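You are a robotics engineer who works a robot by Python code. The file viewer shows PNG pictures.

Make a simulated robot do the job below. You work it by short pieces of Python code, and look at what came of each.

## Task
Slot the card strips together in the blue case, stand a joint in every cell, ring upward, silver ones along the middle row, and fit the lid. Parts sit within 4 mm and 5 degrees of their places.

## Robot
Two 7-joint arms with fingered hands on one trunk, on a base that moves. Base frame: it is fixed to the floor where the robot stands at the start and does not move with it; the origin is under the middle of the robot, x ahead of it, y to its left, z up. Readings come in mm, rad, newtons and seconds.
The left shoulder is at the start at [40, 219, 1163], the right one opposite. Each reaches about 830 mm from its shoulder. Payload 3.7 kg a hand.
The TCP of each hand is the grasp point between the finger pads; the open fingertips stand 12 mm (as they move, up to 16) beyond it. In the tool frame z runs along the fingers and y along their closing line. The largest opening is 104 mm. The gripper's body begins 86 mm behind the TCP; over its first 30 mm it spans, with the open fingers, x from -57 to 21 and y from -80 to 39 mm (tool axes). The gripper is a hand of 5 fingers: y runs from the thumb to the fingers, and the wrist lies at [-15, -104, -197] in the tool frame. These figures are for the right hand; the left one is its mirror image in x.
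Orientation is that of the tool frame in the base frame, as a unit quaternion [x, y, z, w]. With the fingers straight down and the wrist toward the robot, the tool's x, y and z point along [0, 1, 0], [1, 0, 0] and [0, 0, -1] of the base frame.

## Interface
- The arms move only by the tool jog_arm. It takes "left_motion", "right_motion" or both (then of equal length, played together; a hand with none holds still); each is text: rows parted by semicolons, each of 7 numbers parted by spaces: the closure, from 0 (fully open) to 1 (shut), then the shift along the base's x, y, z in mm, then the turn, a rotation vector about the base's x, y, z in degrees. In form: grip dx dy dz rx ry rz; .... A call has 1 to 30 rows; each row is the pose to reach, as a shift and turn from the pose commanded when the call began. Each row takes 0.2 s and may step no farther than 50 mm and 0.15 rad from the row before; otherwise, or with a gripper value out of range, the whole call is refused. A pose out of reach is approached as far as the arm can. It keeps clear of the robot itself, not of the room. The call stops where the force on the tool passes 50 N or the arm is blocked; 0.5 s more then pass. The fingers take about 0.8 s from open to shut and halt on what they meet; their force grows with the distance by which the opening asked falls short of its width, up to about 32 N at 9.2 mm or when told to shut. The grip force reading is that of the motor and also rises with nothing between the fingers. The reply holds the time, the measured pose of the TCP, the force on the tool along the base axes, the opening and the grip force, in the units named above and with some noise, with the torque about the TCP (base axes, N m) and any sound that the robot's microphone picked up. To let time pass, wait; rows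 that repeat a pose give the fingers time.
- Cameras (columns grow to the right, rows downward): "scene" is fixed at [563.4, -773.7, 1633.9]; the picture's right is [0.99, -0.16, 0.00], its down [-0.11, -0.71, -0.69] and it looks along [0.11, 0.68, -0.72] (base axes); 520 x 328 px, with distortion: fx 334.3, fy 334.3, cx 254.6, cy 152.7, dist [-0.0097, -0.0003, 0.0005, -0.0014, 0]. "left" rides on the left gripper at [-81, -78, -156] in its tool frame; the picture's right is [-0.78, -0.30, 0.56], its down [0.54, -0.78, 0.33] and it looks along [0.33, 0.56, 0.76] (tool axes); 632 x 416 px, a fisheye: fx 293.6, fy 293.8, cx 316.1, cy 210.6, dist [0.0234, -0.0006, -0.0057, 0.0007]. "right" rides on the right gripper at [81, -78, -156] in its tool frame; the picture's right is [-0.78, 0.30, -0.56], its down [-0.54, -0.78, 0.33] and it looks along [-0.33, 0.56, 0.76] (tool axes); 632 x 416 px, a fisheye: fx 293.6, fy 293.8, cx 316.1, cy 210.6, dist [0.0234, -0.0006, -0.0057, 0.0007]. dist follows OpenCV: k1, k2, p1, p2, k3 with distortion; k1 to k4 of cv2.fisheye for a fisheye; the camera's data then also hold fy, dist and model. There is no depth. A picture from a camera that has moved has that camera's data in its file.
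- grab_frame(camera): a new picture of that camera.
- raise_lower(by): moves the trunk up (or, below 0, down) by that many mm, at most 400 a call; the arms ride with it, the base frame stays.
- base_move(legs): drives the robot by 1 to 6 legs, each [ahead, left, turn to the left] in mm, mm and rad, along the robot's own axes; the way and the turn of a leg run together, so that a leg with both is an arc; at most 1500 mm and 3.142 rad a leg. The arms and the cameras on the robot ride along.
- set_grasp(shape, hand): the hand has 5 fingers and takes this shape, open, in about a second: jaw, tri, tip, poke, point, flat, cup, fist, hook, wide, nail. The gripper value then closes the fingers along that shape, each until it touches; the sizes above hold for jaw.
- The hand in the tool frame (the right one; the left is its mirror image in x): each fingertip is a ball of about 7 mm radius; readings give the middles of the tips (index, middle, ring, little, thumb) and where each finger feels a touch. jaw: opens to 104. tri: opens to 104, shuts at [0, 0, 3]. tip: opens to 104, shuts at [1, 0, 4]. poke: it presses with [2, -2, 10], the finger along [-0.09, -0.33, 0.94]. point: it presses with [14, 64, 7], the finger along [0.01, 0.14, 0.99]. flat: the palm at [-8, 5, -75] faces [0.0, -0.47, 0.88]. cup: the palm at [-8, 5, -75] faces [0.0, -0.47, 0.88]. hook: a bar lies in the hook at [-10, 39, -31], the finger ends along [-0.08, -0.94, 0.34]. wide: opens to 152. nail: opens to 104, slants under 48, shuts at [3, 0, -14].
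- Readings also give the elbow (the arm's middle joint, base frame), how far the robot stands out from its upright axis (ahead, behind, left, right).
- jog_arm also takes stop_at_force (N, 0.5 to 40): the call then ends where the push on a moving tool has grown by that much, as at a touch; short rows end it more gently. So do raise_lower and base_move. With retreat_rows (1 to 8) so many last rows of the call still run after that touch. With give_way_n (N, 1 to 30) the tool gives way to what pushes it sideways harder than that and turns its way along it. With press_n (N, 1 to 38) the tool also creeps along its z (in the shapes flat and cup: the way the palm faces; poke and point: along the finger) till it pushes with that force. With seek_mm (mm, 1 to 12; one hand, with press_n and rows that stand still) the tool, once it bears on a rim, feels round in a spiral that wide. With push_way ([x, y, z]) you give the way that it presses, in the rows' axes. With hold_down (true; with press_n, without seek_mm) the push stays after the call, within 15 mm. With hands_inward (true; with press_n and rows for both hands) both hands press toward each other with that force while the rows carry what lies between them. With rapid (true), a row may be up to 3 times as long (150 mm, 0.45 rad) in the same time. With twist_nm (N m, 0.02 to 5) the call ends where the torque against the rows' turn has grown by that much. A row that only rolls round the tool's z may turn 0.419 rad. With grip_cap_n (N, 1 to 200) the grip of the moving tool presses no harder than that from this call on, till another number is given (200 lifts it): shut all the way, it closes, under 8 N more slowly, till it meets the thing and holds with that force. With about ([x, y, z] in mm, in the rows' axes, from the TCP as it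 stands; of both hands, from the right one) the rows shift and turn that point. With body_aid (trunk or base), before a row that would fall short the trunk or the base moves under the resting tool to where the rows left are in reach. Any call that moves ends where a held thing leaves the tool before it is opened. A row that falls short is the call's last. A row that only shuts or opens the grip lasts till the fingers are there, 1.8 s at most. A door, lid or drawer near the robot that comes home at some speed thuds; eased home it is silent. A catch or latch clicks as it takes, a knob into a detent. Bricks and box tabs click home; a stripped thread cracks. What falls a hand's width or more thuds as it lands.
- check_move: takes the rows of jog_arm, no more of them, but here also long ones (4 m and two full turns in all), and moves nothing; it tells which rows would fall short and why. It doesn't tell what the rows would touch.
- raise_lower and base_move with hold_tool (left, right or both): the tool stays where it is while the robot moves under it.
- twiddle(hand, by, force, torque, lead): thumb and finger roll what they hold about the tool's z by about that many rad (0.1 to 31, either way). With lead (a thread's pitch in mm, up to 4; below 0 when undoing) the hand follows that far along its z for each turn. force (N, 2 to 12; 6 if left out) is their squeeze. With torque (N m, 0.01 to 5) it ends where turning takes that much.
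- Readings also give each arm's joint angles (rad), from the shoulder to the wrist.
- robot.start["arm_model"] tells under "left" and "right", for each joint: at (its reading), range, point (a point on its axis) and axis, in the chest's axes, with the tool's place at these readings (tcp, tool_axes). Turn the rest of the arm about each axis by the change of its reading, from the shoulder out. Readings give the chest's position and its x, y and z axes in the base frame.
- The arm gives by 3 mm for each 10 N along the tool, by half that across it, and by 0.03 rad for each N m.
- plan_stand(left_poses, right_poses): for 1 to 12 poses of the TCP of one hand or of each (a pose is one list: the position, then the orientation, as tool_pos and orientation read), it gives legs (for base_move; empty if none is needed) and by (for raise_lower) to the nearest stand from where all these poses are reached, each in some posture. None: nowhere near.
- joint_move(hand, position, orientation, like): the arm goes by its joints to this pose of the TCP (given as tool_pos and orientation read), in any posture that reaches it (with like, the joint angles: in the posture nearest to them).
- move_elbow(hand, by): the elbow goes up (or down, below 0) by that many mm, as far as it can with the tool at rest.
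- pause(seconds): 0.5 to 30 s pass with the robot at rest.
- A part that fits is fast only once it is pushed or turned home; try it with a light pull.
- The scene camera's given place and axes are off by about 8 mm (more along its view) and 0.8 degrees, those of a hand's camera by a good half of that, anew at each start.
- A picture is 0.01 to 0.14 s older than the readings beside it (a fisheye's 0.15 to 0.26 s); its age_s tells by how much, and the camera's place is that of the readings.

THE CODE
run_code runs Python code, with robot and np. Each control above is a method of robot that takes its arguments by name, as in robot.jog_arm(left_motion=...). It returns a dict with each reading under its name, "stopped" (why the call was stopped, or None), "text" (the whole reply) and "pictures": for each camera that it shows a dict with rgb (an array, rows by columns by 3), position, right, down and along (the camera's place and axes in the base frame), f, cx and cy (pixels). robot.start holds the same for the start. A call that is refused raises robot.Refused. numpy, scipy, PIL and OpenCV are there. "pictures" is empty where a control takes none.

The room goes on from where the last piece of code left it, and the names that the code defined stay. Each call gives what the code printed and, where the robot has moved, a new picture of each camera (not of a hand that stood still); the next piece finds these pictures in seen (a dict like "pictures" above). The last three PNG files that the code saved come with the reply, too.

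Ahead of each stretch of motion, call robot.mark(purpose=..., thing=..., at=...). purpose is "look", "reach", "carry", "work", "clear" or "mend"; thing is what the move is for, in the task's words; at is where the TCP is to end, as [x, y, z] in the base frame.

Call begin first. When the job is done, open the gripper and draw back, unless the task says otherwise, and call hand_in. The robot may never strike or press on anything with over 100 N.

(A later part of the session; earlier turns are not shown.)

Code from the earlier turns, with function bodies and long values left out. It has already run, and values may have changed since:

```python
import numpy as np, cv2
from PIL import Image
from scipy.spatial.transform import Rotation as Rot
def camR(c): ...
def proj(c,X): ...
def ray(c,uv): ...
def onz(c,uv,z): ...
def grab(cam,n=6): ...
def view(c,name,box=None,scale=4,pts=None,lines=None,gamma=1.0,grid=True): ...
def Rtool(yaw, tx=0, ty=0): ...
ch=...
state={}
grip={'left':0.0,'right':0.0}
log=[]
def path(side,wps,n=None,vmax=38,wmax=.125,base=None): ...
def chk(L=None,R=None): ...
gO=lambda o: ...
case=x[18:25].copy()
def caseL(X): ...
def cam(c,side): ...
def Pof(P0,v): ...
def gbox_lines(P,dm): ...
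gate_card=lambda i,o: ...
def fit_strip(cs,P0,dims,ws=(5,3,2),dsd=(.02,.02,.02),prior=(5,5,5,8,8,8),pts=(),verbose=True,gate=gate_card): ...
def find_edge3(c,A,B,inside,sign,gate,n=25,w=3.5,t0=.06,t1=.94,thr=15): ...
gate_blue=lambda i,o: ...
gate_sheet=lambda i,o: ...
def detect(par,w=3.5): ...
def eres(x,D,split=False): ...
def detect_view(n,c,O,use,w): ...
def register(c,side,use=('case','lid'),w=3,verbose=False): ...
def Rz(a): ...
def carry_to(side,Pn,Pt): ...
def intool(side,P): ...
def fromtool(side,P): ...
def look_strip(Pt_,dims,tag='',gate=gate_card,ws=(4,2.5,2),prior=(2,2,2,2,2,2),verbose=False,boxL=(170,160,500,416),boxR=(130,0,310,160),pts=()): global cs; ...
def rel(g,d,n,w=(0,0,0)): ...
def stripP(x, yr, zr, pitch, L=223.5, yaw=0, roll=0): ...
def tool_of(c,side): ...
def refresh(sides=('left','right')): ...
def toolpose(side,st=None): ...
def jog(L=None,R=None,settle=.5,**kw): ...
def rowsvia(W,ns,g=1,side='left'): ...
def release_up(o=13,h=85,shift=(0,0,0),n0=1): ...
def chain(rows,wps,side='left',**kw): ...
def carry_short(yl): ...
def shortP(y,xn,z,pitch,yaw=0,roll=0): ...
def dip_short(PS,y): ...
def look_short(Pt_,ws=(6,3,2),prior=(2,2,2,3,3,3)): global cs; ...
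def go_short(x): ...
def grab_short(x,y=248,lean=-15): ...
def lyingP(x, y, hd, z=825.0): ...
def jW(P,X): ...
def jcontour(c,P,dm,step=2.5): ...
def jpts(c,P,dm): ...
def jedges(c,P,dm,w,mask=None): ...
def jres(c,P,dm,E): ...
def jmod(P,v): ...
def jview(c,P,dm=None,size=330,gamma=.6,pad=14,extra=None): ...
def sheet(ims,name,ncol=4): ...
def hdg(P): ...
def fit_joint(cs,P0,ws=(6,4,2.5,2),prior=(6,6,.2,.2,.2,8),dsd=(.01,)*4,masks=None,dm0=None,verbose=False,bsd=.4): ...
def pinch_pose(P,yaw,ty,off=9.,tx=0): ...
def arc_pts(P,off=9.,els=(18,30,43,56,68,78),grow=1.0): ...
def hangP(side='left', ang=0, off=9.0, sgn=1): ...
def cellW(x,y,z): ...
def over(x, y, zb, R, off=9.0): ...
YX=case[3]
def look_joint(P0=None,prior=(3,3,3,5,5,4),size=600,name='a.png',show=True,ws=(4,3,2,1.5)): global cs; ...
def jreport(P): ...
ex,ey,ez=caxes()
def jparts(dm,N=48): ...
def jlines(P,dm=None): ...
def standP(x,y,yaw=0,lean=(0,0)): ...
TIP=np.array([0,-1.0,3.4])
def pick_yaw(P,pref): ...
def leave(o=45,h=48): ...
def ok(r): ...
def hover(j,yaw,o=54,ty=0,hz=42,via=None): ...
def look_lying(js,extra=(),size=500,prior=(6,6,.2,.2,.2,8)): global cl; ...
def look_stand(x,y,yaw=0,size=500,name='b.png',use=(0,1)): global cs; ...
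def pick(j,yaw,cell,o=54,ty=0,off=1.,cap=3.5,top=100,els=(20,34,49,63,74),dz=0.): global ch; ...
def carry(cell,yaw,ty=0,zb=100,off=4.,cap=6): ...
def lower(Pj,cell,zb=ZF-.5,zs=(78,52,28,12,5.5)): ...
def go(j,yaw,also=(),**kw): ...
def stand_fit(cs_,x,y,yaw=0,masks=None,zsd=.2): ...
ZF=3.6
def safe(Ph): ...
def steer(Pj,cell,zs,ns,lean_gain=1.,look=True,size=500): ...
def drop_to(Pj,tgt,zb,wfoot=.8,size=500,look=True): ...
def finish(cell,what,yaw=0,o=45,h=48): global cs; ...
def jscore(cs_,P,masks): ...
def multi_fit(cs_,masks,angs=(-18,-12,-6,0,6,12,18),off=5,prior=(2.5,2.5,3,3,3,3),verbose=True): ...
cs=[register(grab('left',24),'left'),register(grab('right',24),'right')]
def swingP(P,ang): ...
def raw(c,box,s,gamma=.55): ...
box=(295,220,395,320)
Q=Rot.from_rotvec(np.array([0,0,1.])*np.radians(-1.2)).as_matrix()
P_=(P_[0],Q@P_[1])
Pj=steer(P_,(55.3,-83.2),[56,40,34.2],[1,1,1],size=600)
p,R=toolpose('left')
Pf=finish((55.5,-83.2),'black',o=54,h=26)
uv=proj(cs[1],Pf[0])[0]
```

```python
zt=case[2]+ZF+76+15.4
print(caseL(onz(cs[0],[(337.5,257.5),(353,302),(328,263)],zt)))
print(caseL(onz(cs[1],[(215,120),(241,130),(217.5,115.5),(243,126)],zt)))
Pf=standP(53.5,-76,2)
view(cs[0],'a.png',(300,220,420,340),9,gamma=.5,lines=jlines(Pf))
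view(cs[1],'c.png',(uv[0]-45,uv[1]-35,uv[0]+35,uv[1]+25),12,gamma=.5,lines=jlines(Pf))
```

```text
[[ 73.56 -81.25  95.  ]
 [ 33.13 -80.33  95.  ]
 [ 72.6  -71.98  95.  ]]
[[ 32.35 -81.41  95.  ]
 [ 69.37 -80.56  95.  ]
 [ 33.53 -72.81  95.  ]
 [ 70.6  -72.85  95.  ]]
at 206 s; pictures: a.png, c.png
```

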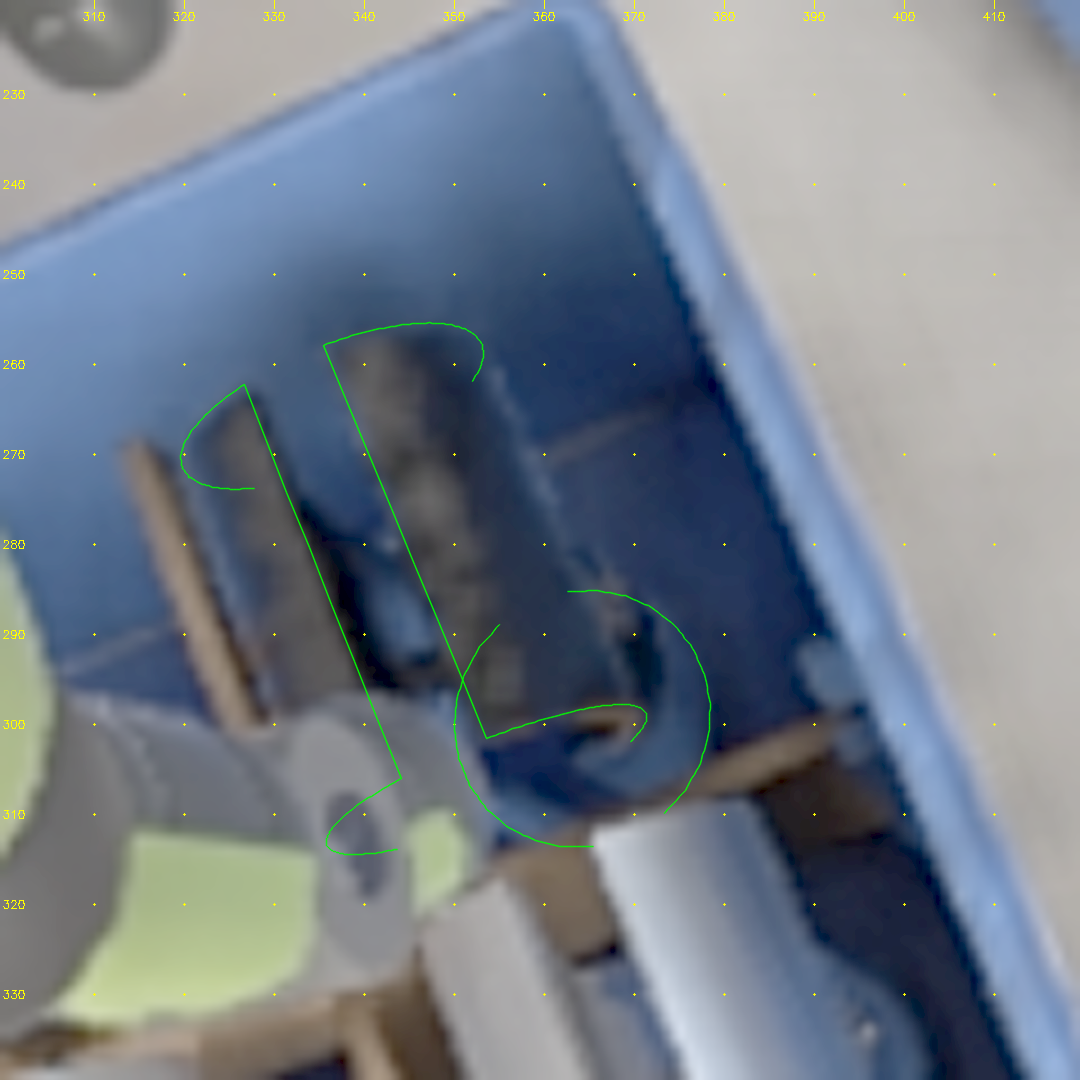

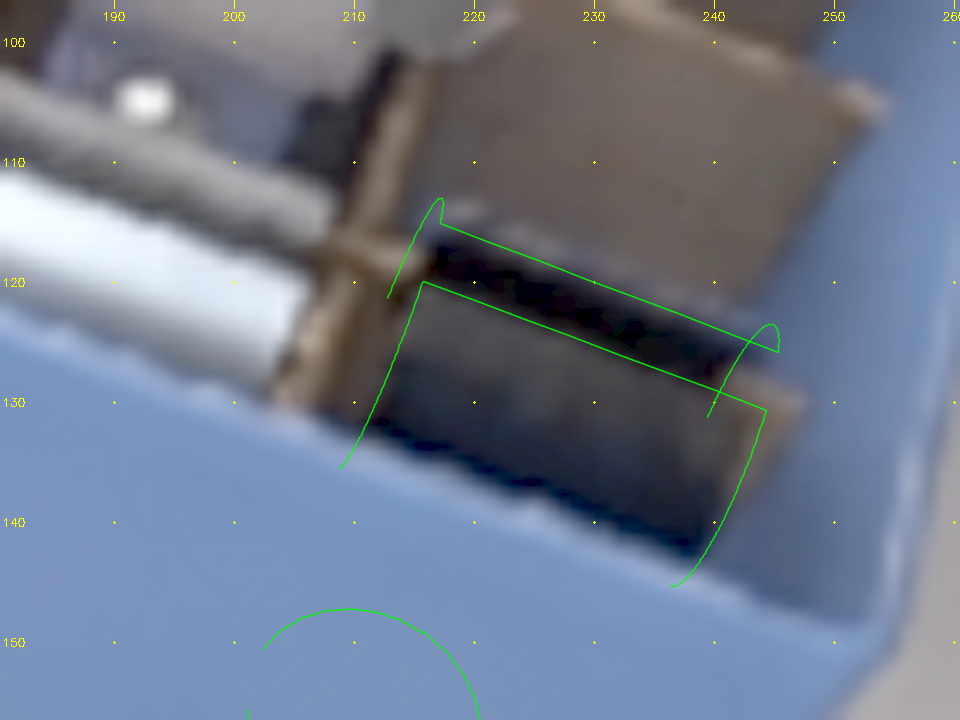

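```python
def hand_spheres(w):
    h=(w-40)/2
    th=[((0,-27.5-h,3),7),((0,-36.5-.8*h,-19),8.5),((0,-41-.45*h,-52),11),((-3,-30,-85),17)]
    ix=[((0,24.3+h,3.5),6.2),((-2,33+.85*h,-12),7),((-5,39.5+.5*h,-33),8),((-10,27,-75),11)]
    md=[((8,-4,-52),7),((9,-3,-40),7),((10,22,-31),8),((11,27,-77),11)]
    rg=[((25,-7,-58),6.5),((26,-5,-46),7),((28,20,-37),8),((30,25,-80),10)]
    lt=[((36,-8,-64),6),((39,-6,-54),6.5),((43,15,-48),7.5),((48,20,-86),10)]
    S=[]
    for nm,ch_ in(('thumb',th),('index',ix),('mid',md),('ring',rg),('little',lt)):
        for k in range(3):
            for t in np.linspace(0,1,7): S.append((nm+str(k),np.array(ch_[k][0])*(1-t)+np.array(ch_[k+1][0])*t,ch_[k][1]*(1-t)+ch_[k+1][1]*t))
    return S
def sd_box(X,lo,hi):
    q=np.maximum(np.array(lo)-X,X-np.array(hi)); return np.linalg.norm(np.maximum(q,0),axis=1)+np.minimum(q.max(1),0)
def sd_ring(X,x,y,yaw):
    Y=(X-[x,y,ZF+76])@Rz(yaw); q=np.stack([np.abs(Y[:,0])-20.4,np.hypot(Y[:,1],Y[:,2])-16],1)
    return np.linalg.norm(np.maximum(q,0),axis=1)+np.minimum(q.max(1),0)
OB={'wall+x':((85.5,-117,0),(89.4,117,110.2)),'wall-x':((-89.4,-117,0),(-85.5,117,110.2)),'wall+y':((-89,112.5,0),(89,116.9,110.2)),'wall-y':((-89,-116.9,0),(89,-112.5,110.2))}
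for s_ in(-1,1):
    OB['long%d'%s_]=((s_*27.4-1.5,-112,0),(s_*27.4+1.5,112,64))
    OB['rib+y%d'%s_]=((s_*27.4-8,106.5,0),(s_*27.4+8,112.5,80)); OB['rib-y%d'%s_]=((s_*27.4-8,-112.5,0),(s_*27.4+8,-106.5,80))
for y_ in(-54.7,0,54.8): OB['short%d'%y_]=((-85,y_-1.5,0),(85,y_+1.5,64))
ST={'s1':(1.2,-82.5,0),'s2':(0,-24.5,0),'s3':(0,29.7,0)}
def clear(p,R,w,extra={},n=4):
    S=hand_spheres(w); X=caseL(np.array([p+R@s[1] for s in S])); r=np.array([s[2] for s in S]); out=[]
    for k,(lo,hi) in OB.items(): d=sd_box(X,lo,hi)-r; out.append((round(float(d.min()),1),k,S[d.argmin()][0]))
    for k,v in {**ST,**extra}.items(): d=sd_ring(X,*v)-r; out.append((round(float(d.min()),1),k,S[d.argmin()][0]))
    return sorted(out)[:n]
def across(x,y,beta,up=2.,ty=0,z=None):
    R=Rtool(YX-90,beta,ty); return cellW(x,y,(ZF+76) if z is None else z)-R[:,2]*up-R@TIP,R
for beta in(-15,-20,-25,-30):
    print(beta,'pick',clear(*across(52.7,-76.6,beta),42,{'own':(52.7,-76.6,0)},3))
    print('   place',clear(*across(55,-82,beta),36.5,n=3))
for beta in(20,25,30):
    for x in(-55,55): print(beta,x,'place +y',clear(*across(x,82,beta),36.5,{'s4':(0,83,0)},n=3))
print('-,-',clear(*across(-55,-82,-25),36.5,n=3))
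```

```text
-15 pick [(-0.5, 'wall-y', 'index1'), (4.2, 'own', 'index0'), (4.4, 'short-54', 'thumb0')]
   place [(-3.8, 'wall-y', 'index1'), (4.6, 'short-54', 'thumb0'), (8.0, 'wall+x', 'ring1')]
-20 pick [(2.1, 'short-54', 'thumb0'), (2.1, 'wall-y', 'index0'), (4.2, 'own', 'index0')]
   place [(-1.2, 'wall-y', 'index1'), (2.5, 'short-54', 'thumb0'), (8.6, 'wall+x', 'ring1')]
-25 pick [(-0.3, 'short-54', 'thumb0'), (4.2, 'own', 'index0'), (4.7, 'wall-y', 'index0')]
   place [(0.7, 'short-54', 'thumb0'), (1.4, 'wall-y', 'index0'), (8.0, 'wall+x', 'ring0')]
-30 pick [(-2.8, 'short-54', 'thumb0'), (4.2, 'own', 'index0'), (6.7, 'wall+x', 'ring0')]
   place [(-0.8, 'short-54', 'thumb0'), (4.1, 'wall-y', 'index0'), (5.7, 'wall+x', 'ring0')]
20 -55 place +y [(-1.2, 'wall+y', 'thumb0'), (3.6, 'short54', 'index0'), (14.3, 's3', 'ring1')]
20 55 place +y [(-4.8, 'wall+x', 'ring1'), (-1.2, 'wall+y', 'thumb0'), (3.6, 'short54', 'index0')]
25 -55 place +y [(1.6, 'wall+y', 'thumb0'), (2.0, 'short54', 'index0'), (10.5, 's3', 'ring1')]
25 55 place +y [(-5.5, 'wall+x', 'ring1'), (1.6, 'wall+y', 'thumb0'), (2.0, 'short54', 'index0')]
30 -55 place +y [(0.8, 'short54', 'index0'), (3.3, 'wall+y', 'thumb0'), (6.8, 's3', 'ring1')]
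30 55 place +y [(-5.7, 'wall+x', 'ring2'), (0.8, 'short54', 'index0'), (3.3, 'wall+y', 'thumb0')]
-,- [(0.7, 'short-54', 'thumb0'), (1.4, 'wall-y', 'index0'), (16.8, 'rib-y-1', 'index0')]
at 206 s; pictures: none, as the robot has not moved
```

```python
def ends(x,y,yawl,ty,off=5,tx=0):
    R=Rtool(YX+yawl,tx,ty); return cellW(x,y,ZF+76+off)-R@TIP,R
ex4={'s4':(0,83,0)}
for th in (25,30,35,40):
    print(th,'(-,-)',clear(*ends(-55,-82,-45,-th),45,ex4,3))
    print('   (+,+)',clear(*ends(55,82,-45,th),45,ex4,3))
    print('   (-,+)',clear(*ends(-55,82,45,th),45,ex4,3))
co={'c1':(55.5,-82.5,0),'c2':(-55.5,-82.5,0),'c3':(55.5,82.5,0),'c4':(-55.5,82.5,0)}
for ty in(-8,0,8):
  for x in(-55.5,55.5):
    print(ty,x,'first',clear(*ends(x,-29,-90,ty),45,co,3)); print('    second',clear(*ends(x,29,-90,ty,off=7),45,{**co,'n':(x,-29,90)},3))
for up in(2,3,4):
  for beta in(-22,-25,-28):
    print(up,beta,'pick',clear(*across(52.7,-76.6,beta,up),41,{'own':(52.7,-76.6,0)},2),'place',clear(*across(55,-82,beta,up),36.5,n=2))
```

```text
25 (-,-) [(0.4, 'rib-y-1', 'index0'), (1.0, 'wall-y', 'index1'), (2.2, 'wall-x', 'thumb0')]
   (+,+) [(-0.6, 'rib+y1', 'thumb0'), (2.2, 'wall+y', 'thumb0'), (3.7, 's4', 'thumb0')]
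   (-,+) [(0.4, 'rib+y-1', 'index0'), (2.2, 'wall-x', 'thumb0'), (3.1, 's4', 'index0')]
30 (-,-) [(0.4, 'rib-y-1', 'index0'), (2.2, 'wall-y', 'index0'), (3.1, 'wall-x', 'thumb0')]
   (+,+) [(-0.6, 'rib+y1', 'thumb0'), (2.7, 's4', 'thumb0'), (3.1, 'wall+y', 'thumb0')]
   (-,+) [(0.4, 'rib+y-1', 'index0'), (2.0, 's4', 'index0'), (3.1, 'wall-x', 'thumb0')]
35 (-,-) [(0.4, 'rib-y-1', 'index0'), (3.0, 'wall-y', 'index0'), (3.2, 'wall-x', 'thumb0')]
   (+,+) [(-0.6, 'rib+y1', 'thumb0'), (1.4, 's4', 'thumb0'), (3.2, 'wall+y', 'thumb0')]
   (-,+) [(0.4, 'rib+y-1', 'index0'), (0.9, 's4', 'index0'), (3.2, 'wall-x', 'thumb0')]
40 (-,-) [(0.4, 'rib-y-1', 'index0'), (1.5, 's1', 'mid1'), (1.7, 's2', 'little1')]
   (+,+) [(-0.6, 'rib+y1', 'thumb0'), (0.2, 's4', 'thumb0'), (3.2, 'wall+y', 'thumb0')]
   (-,+) [(-0.3, 's4', 'index0'), (0.4, 'rib+y-1', 'index0'), (3.2, 'wall-x', 'thumb0')]
-8 -55.5 first [(2.4, 'c2', 'index0'), (14.0, 'short0', 'thumb0'), (14.3, 'short-54', 'index0')]
    second [(-2.3, 'n', 'index0'), (2.3, 'c4', 'thumb0'), (16.1, 'short54', 'thumb0')]
-8 55.5 first [(2.4, 'c1', 'index0'), (2.5, 'wall+x', 'ring1'), (14.0, 'short0', 'thumb0')]
    second [(-2.3, 'n', 'index0'), (2.3, 'c3', 'thumb0'), (4.5, 'wall+x', 'ring1')]
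0 -55.5 first [(2.4, 'c2', 'index0'), (14.0, 'short0', 'thumb0'), (14.3, 'short-54', 'index0')]
    second [(-2.3, 'n', 'index0'), (2.3, 'c4', 'thumb0'), (16.1, 'short54', 'thumb0')]
0 55.5 first [(2.4, 'c1', 'index0'), (6.9, 'wall+x', 'ring1'), (14.0, 'short0', 'thumb0')]
    second [(-2.3, 'n', 'index0'), (2.3, 'c3', 'thumb0'), (8.9, 'wall+x', 'ring1')]
8 -55.5 first [(2.3, 'c2', 'index0'), (14.0, 'short0', 'thumb0'), (14.1, 'wall-x', 'index1')]
    second [(-2.3, 'n', 'index0'), (2.3, 'c4', 'thumb0'), (14.7, 'wall-x', 'index1')]
8 55.5 first [(2.3, 'c1', 'index0'), (11.9, 'wall+x', 'ring1'), (14.0, 'short0', 'thumb0')]
    second [(-2.3, 'n', 'index0'), (2.3, 'c3', 'thumb0'), (13.8, 'wall+x', 'ring1')]
2 -22 pick [(1.1, 'short-54', 'thumb0'), (3.5, 'wall-y', 'index0')] place [(-0.1, 'wall-y', 'index0'), (1.8, 'short-54', 'thumb0')]
2 -25 pick [(-0.3, 'short-54', 'thumb0'), (3.7, 'own', 'index0')] place [(0.7, 'short-54', 'thumb0'), (1.4, 'wall-y', 'index0')]
2 -28 pick [(-1.7, 'short-54', 'thumb0'), (3.7, 'own', 'index0')] place [(-0.3, 'short-54', 'thumb0'), (3.0, 'wall-y', 'index0')]
3 -22 pick [(2.1, 'short-54', 'thumb0'), (3.8, 'own', 'index0')] place [(0.2, 'wall-y', 'index0'), (2.6, 'short-54', 'thumb0')]
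3 -25 pick [(0.7, 'short-54', 'thumb0'), (3.8, 'own', 'index0')] place [(1.4, 'short-54', 'thumb0'), (1.8, 'wall-y', 'index0')]
3 -28 pick [(-0.7, 'short-54', 'thumb0'), (3.8, 'own', 'index0')] place [(0.4, 'short-54', 'thumb0'), (3.5, 'wall-y', 'index0')]
4 -22 pick [(3.1, 'short-54', 'thumb0'), (3.9, 'own', 'index0')] place [(0.6, 'wall-y', 'index0'), (3.5, 'short-54', 'thumb0')]
4 -25 pick [(1.7, 'short-54', 'thumb0'), (3.9, 'own', 'index0')] place [(2.3, 'short-54', 'thumb0'), (2.3, 'wall-y', 'index0')]
4 -28 pick [(0.3, 'short-54', 'thumb0'), (3.9, 'own', 'index0')] place [(1.1, 'short-54', 'thumb0'), (4.0, 'wall-y', 'index0')]
at 206 s; pictures: none, as the robot has not moved
```

```python
W=across(52.7,-76.6,-25,3.5)
robot.mark(purpose='mend',thing='black joint',at=[float(a) for a in W[0]])
p,R=toolpose('left')
rows=path('left',[(W[0]+[0,0,62],Rtool(YX-70,-18,-3),gO(44)),(W[0]+[0,0,42],W[1],gO(40))],wmax=.135)
chk(rows,None)
r=jog(rows,settle=.5); ok(r); print(state['left_fingertips'])
cs=[register(grab('left',20),'left'),register(grab('right',12),'right')]
L=sum([jlines(standP(*v))[::2] for v in list(ST.values())+[(52.7,-76.6,1)]],[])
view(cs[0],'a.png',(290,170,500,400),6,gamma=.5,lines=L)
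```

```text
every row is in reach
left fingertips at the last pose, as now bent (base frame): [[739.0, -248.0, 942.0], [760.0, -195.0, 973.0], [777.0, -192.0, 979.0], [789.0, -192.0, 984.0], [754.0, -186.0, 913.0]]
left p [ 746.65 -215.13  931.47] yaw -102.95 z-axis [-0.099, -0.408, -0.908] F [0.1, 0.3, 0.7] M [0.0, 0.0, 0.01] open 38.9 gf 0.0 elbow [577.6, 149.4, 1042.0]
t 208.8 stopped: None {}
[[0.1, 27.5, 3.1], [9.5, -4.5, -47.2], [25.3, -7.4, -55.1], [36.4, -7.6, -62.2], [0.3, -26.5, 3.9]]
at 209 s; pictures: scene, left, a.png
```

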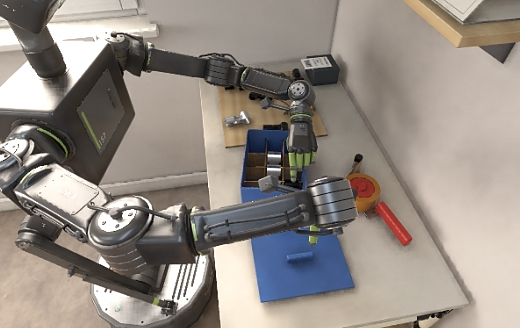

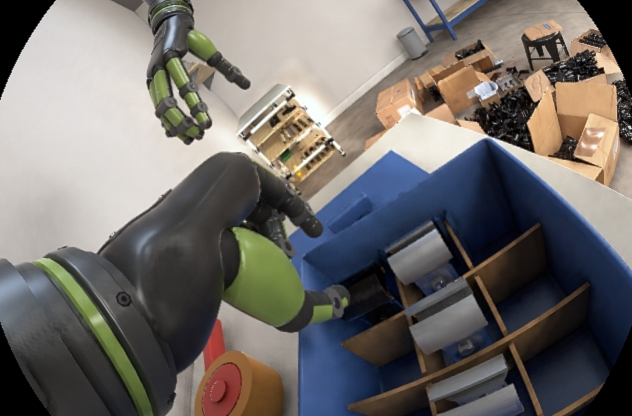

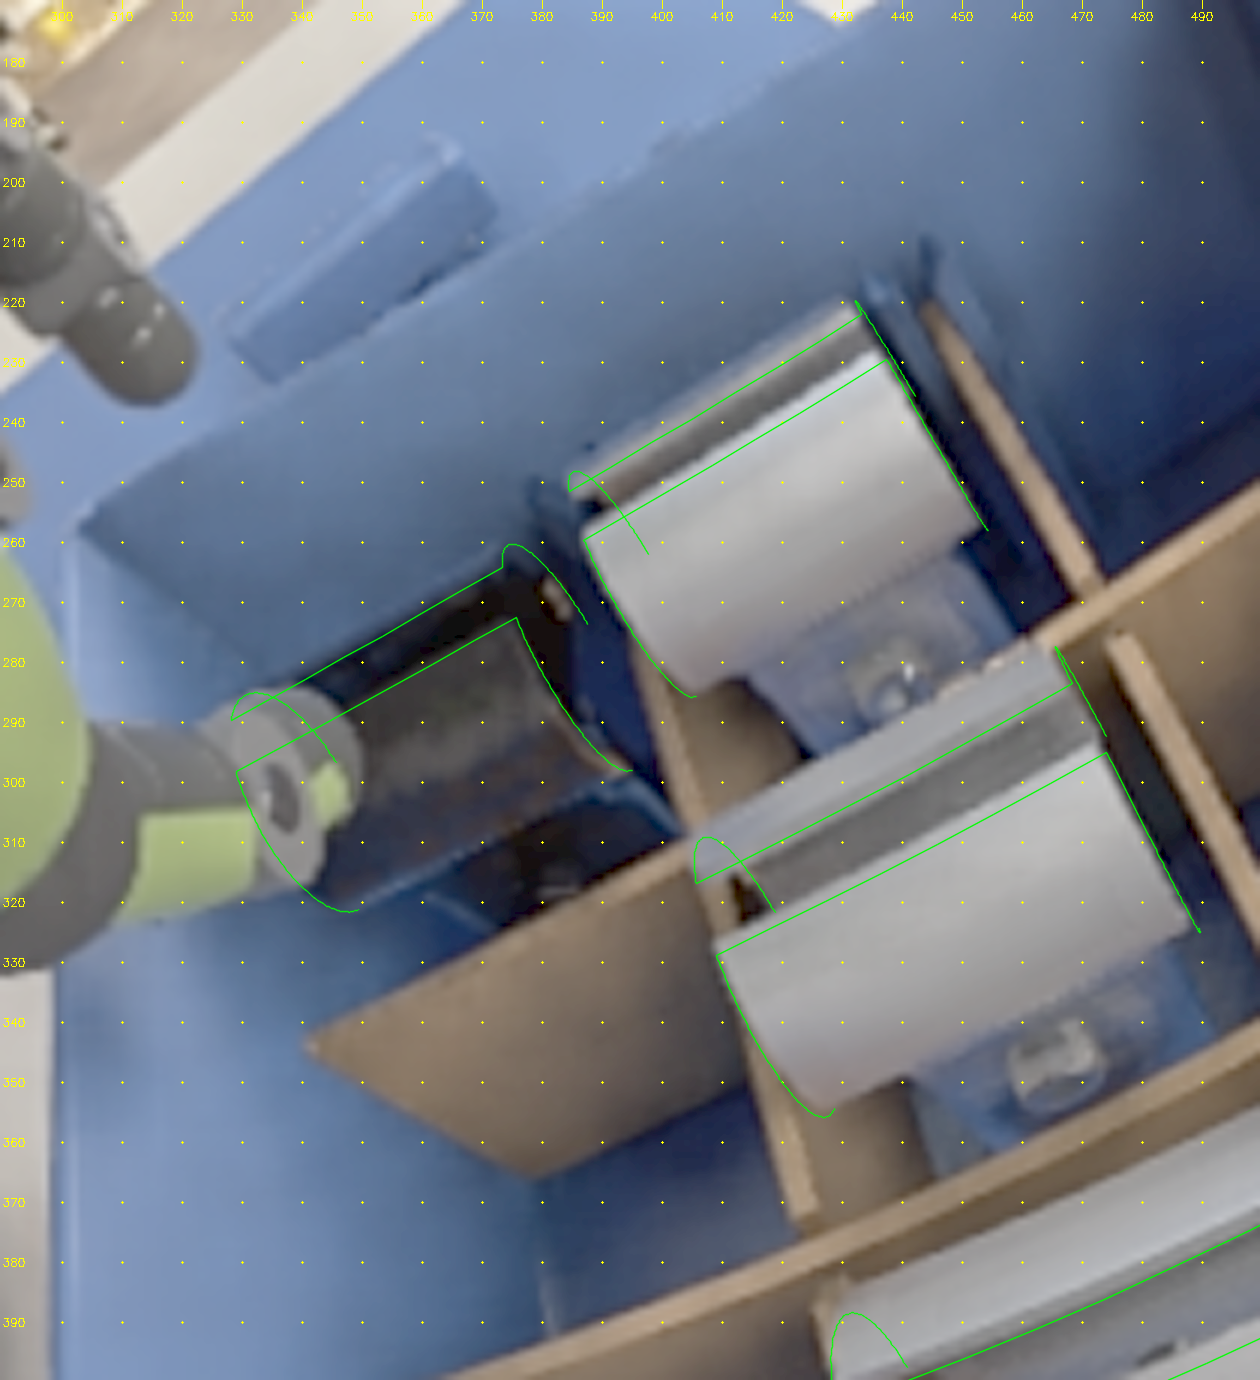

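```python
ST={'s1':(1.5,-83.2,0),'s2':(0.3,-25.4,0),'s3':(0,29.0,0)}; ZF=3.9
def toolreg(c,side='left'):
    # tool pose in the case-registered frame, from a registered hand picture
    p,R=toolpose(side); c0=cam(grab(side,4),side)
    Q=camR(c).T@camR(c0); return c['position']+Q@(p-c0['position']),Q@R
pr,Rr=toolreg(cs[0]); p,R=toolpose('left'); print(pr-p)
TIPX=np.array([0,0.,3.5])
W=across(52.7,-76.9,-25,3.5); tp=W[0]+W[1]@TIP-W[1]@TIPX
d=tp-(pr+p)/2; print(d); Z=np.zeros(3); g=grip['left']
r=jog([(g,d*[1,1,.3],Z),(g,d*[1,1,.62],Z)],settle=0); ok(r)
r=jog(rel(g,[0,0,d[2]*.38],3),stop_at_force=4,settle=0)
r=jog([(1.0,Z,Z)],grip_cap_n=6); print(state['left_fingertips'])
cs=[register(grab('left',12),'left'),register(grab('right',12),'right')]
L=jlines(standP(52.7,-76.9,1))[::2]
view(cs[0],'a.png',(280,190,420,330),7,gamma=.5,lines=L); view(cs[1],'b.png',(190,80,270,160),11,gamma=.5,lines=L)
```

```text
[-0.95 -0.38  1.48]
[ -0.9    1.13 -41.61]
left p [ 745.31 -214.62  905.8 ] yaw -102.90 z-axis [-0.099, -0.407, -0.908] F [-0.3, -0.5, -0.5] M [0.01, -0.02, 0.0] open 39.5 gf 0.1 elbow [577.0, 149.2, 1036.1]
t 209.6 stopped: None {}
left p [ 744.44 -215.47  889.72] yaw -102.79 z-axis [-0.098, -0.408, -0.908] F [-0.4, 0.4, 0.6] M [-0.01, 0.0, 0.0] open 39.5 gf 0.1 elbow [572.9, 146.6, 1027.5]
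t 210.7 stopped: None {}
left p [ 744.56 -215.33  890.01] yaw -102.82 z-axis [-0.1, -0.409, -0.907] F [-0.3, 0.9, 0.8] M [0.03, -0.02, -0.01] open 23.5 gf 6.0 elbow [571.2, 144.3, 1028.2]
t 212.0 stopped: None {'left_mean force': [-0.02, 0.37, 0.38], 'left_touch': [[0.0, 15.2, 6.2], None, None, None, [-0.6, -15.9, 5.8]], 'right_mean force': [0.18, 0.08, 0.06]}
[[-0.4, 19.7, 4.8], [8.7, -3.8, -51.5], [24.6, -6.8, -58.6], [36.2, -8.0, -65.7], [-0.6, -21.4, 2.6]]
at 212 s; pictures: scene, left, a.png, b.png
```

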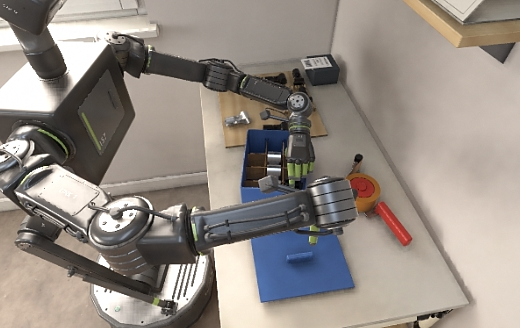

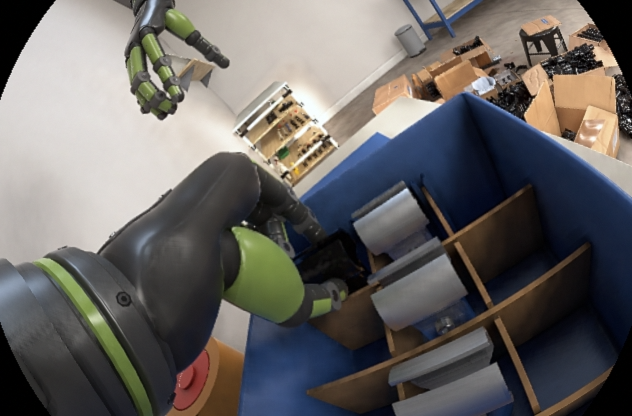

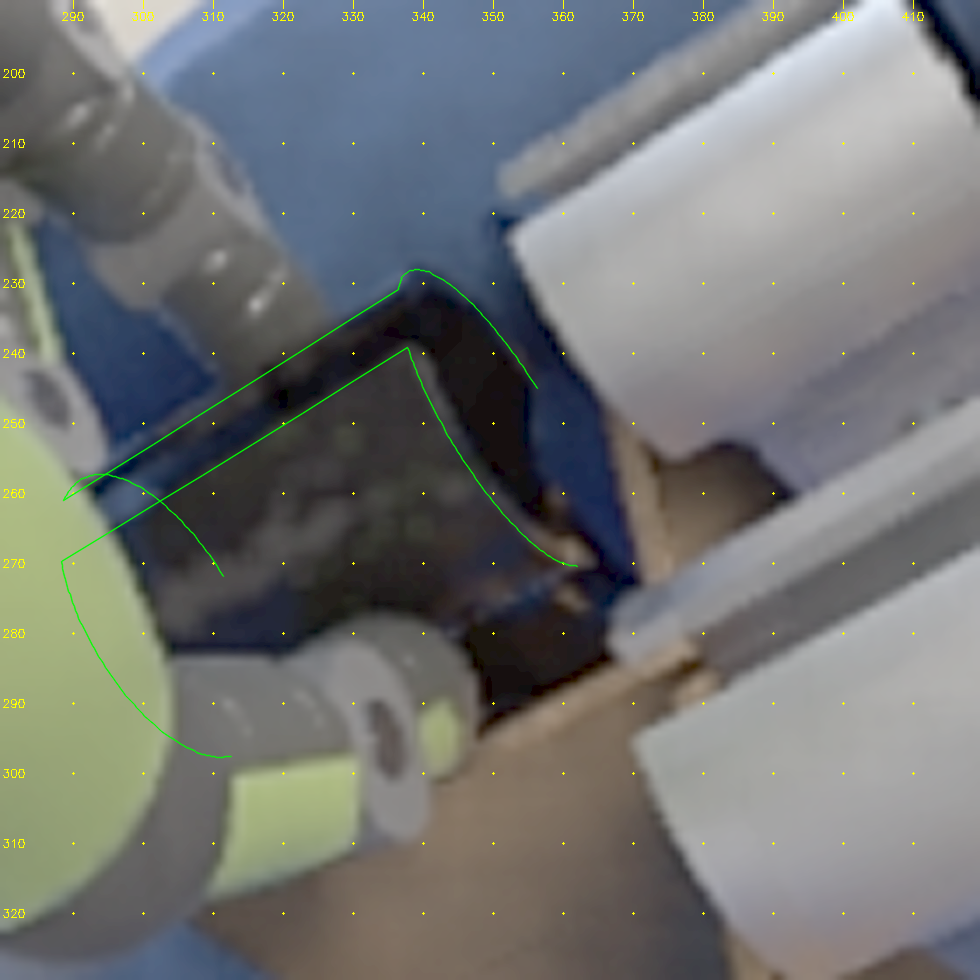

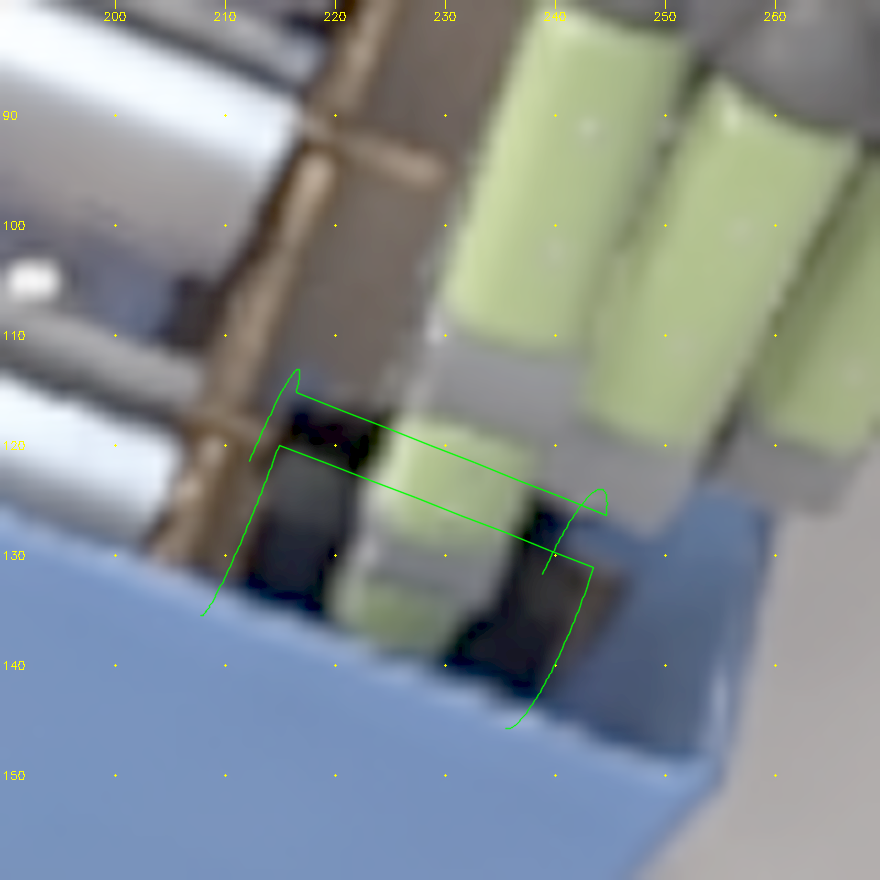

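```python
d=ex*2.8+ey*(-5.6)
r=jog([(1.0,np.array([0,0,3.5]),Z),(1.0,d*.5+[0,0,4],Z),(1.0,d+[0,0,3.5],Z),(1.0,d+[0,0,1.5],Z),(1.0,d+[0,0,-.3],Z)]); print(state['left_fingertips'])
cs=[register(grab('left',12),'left'),register(grab('right',12),'right')]
L=jlines(standP(55.5,-82.5,1))[::2]
view(cs[0],'a.png',(280,190,420,330),7,gamma=.5,lines=L); view(cs[1],'b.png',(190,80,270,160),11,gamma=.5,lines=L)
```

```text
left p [ 747.37 -221.21  894.05] yaw -103.08 z-axis [-0.098, -0.411, -0.906] F [-1.1, 1.2, 5.7] M [0.03, -0.03, 0.0] open 24.8 gf 5.9 elbow [575.2, 138.4, 1030.6]
t 213.4 stopped: None {'left_touch': [[-0.1, 14.5, 4.8], None, None, None, [0.1, -14.2, 5.2]]}
[[0.2, 17.8, 4.2], [8.7, -3.3, -59.6], [25.0, -4.3, -65.6], [37.6, -5.6, -70.7], [0.0, -21.2, 3.8]]
at 213 s; pictures: scene, left, a.png, b.png
```

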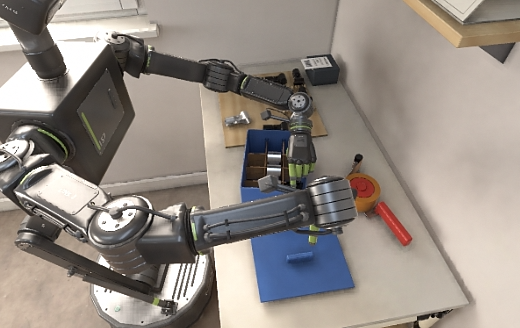

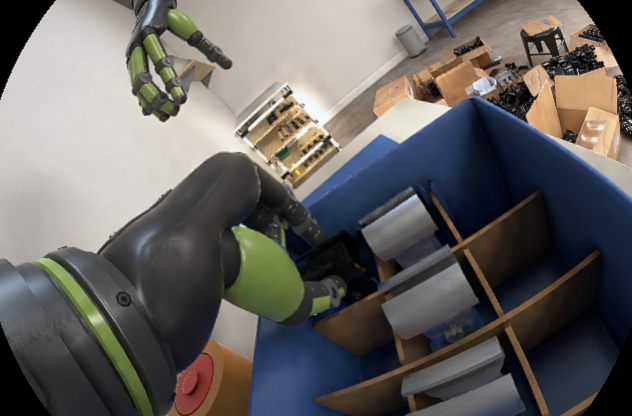

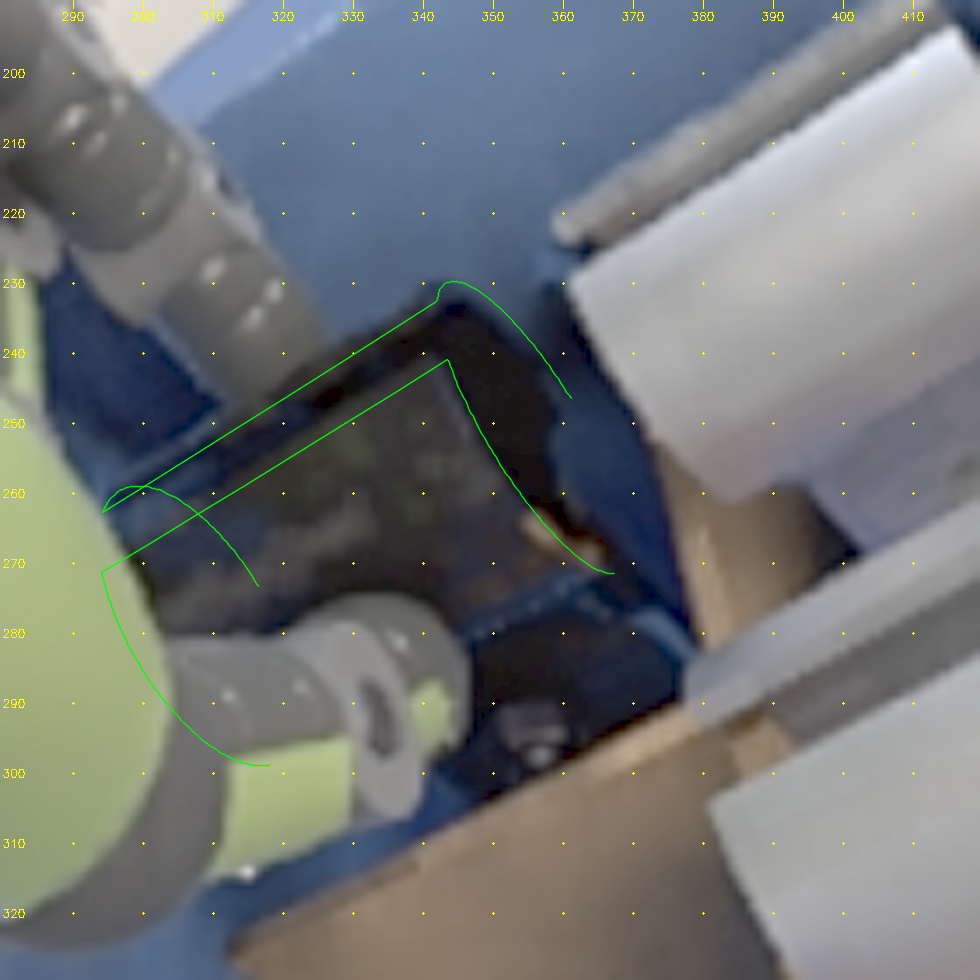

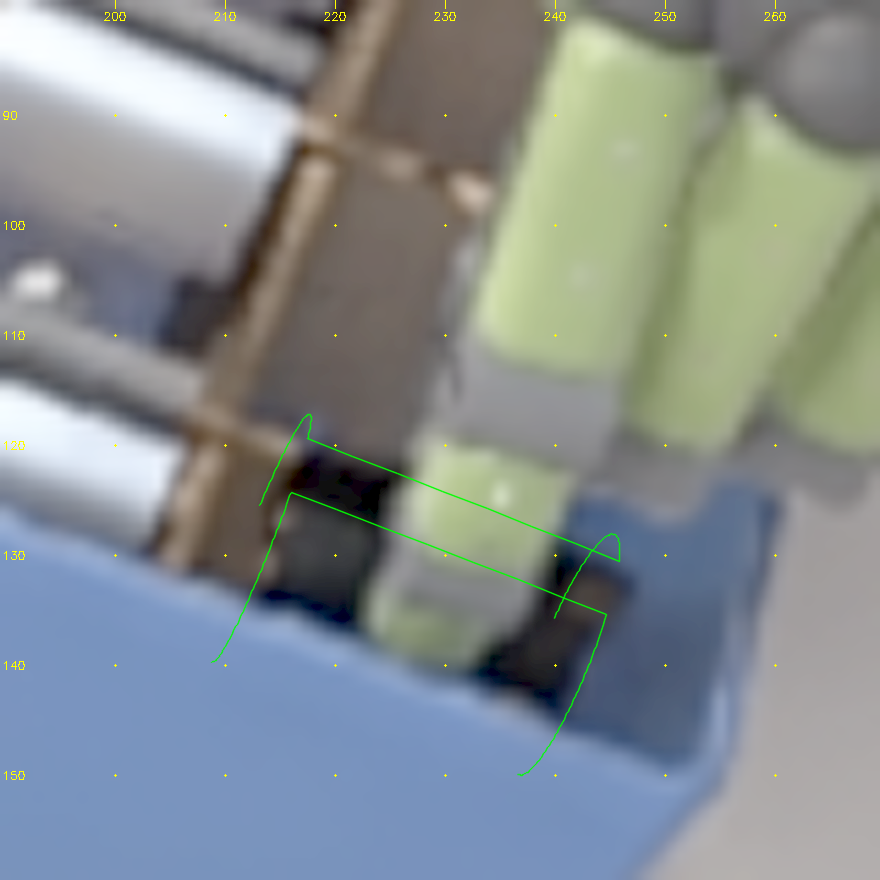

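```python
view(cs[0],'a.png',(330,200,480,350),8,gamma=.5)
# bolt tip of the second silver joint in this picture, on its mid-plane
def bolt_on_mid(c,uv,x0):
    O=cellW(x0,0,0); v=ray(c,uv)[0]; t=((O-c['position'])@ex)/(v@ex); return caseL(c['position']+v*t)
for P_,nm in((standP(55.6,-82.5,1),'black new'),(standP(0.3,-25.4,0),'s2'),(standP(1.5,-83.2,0),'s1')):
    print(nm,[proj(cs[0],jW(P_,np.array([[32.,0,s*n]])))[0].round(1).tolist() for s in(-1,) for n in(12,16,19)])
Pt=standP(52.9,-77,1,lean=(0,0)); print('foot left behind',proj(cs[0],(standP(55.6,-82.5,1)[0]*.58+Pt[0]*.42+jW(Pt,np.array([[32.,0,-16]]))-Pt[0])))
```

```text
black new [[359.3, 300.1], [360.1, 304.5], [360.8, 307.8]]
s2 [[456.7, 335.3], [459.0, 341.4], [460.7, 346.1]]
s1 [[425.3, 263.4], [427.1, 267.6], [428.5, 270.8]]
foot left behind [[361.91 306.36]]
at 213 s; pictures: a.png
```

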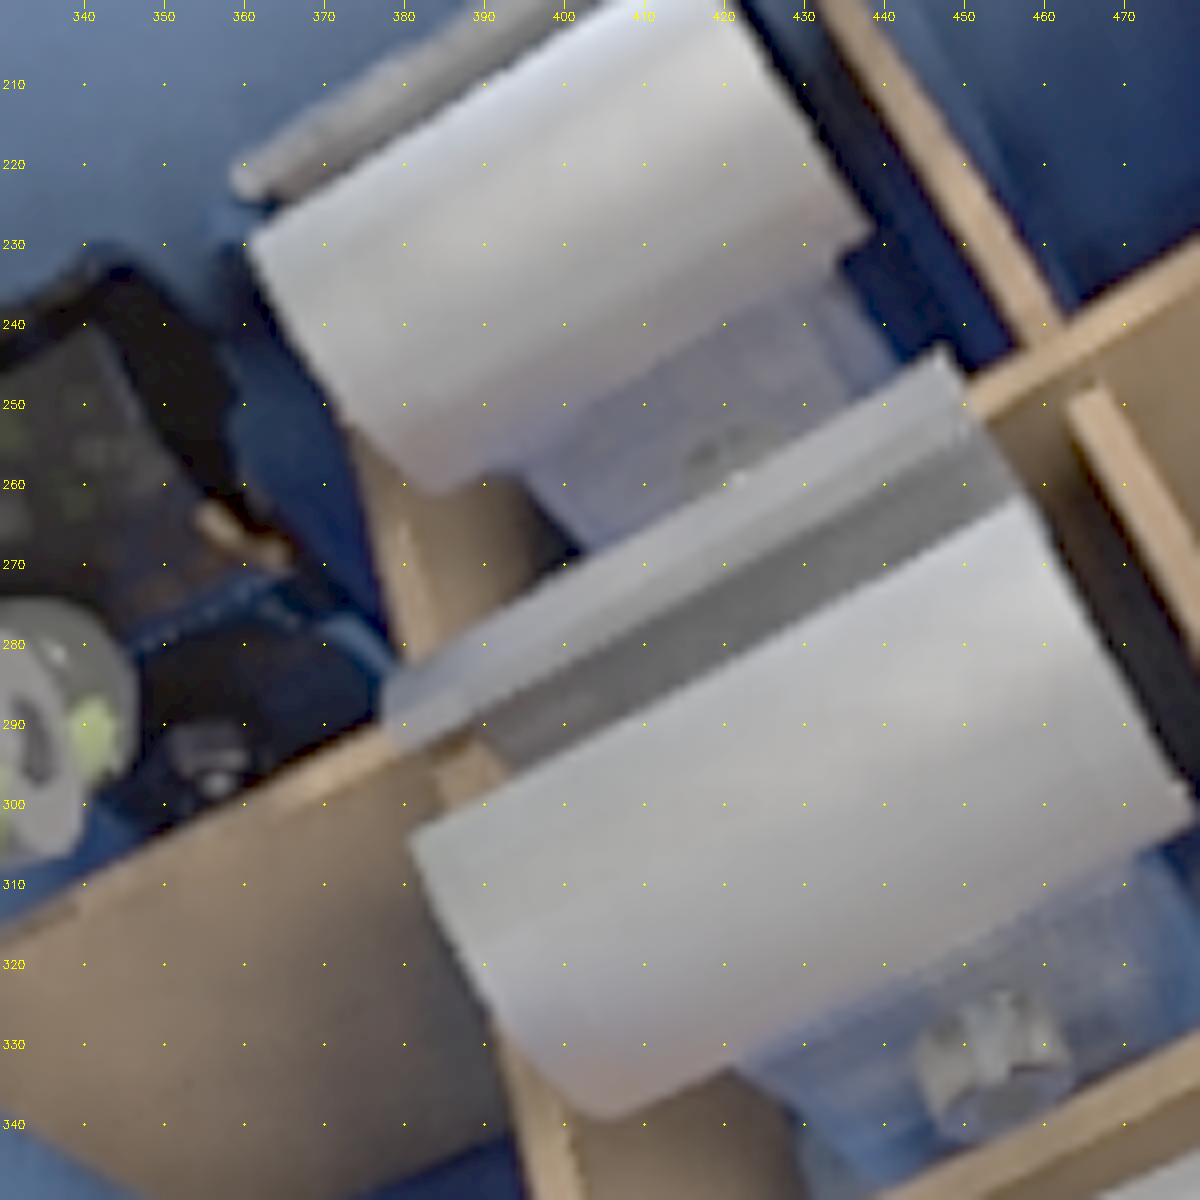

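```python
robot.mark(purpose='clear',thing='black joint',at=[float(a) for a in toolpose('left')[0]+[0,0,55]])
e=ey*1.0
r=jog([(gO(34),e*.6+[0,0,1.5],Z),(gO(35),e+[0,0,5.],Z),(gO(36),e*1.5+[0,0,22.],Z),(gO(40),e*4+[0,0,44.],Z),(gO(42),e*6+[0,0,56.],Z)],settle=.5); ok(r)
cs=[register(grab('left',16),'left'),register(grab('right',12),'right')]
L=jlines(standP(55.5,-82.5,1))[::2]
view(cs[0],'a.png',(320,220,460,360),7,gamma=.5,lines=L); view(cs[1],'b.png',(190,80,270,160),11,gamma=.5,lines=L)
```

```text
left p [ 747.15 -214.5   945.49] yaw -102.88 z-axis [-0.098, -0.407, -0.908] F [0.2, -0.1, -0.9] M [0.01, 0.01, -0.01] open 43.3 gf 0.1 elbow [583.4, 151.5, 1055.0]
t 214.8 stopped: None {}
at 215 s; pictures: scene, left, a.png, b.png
```

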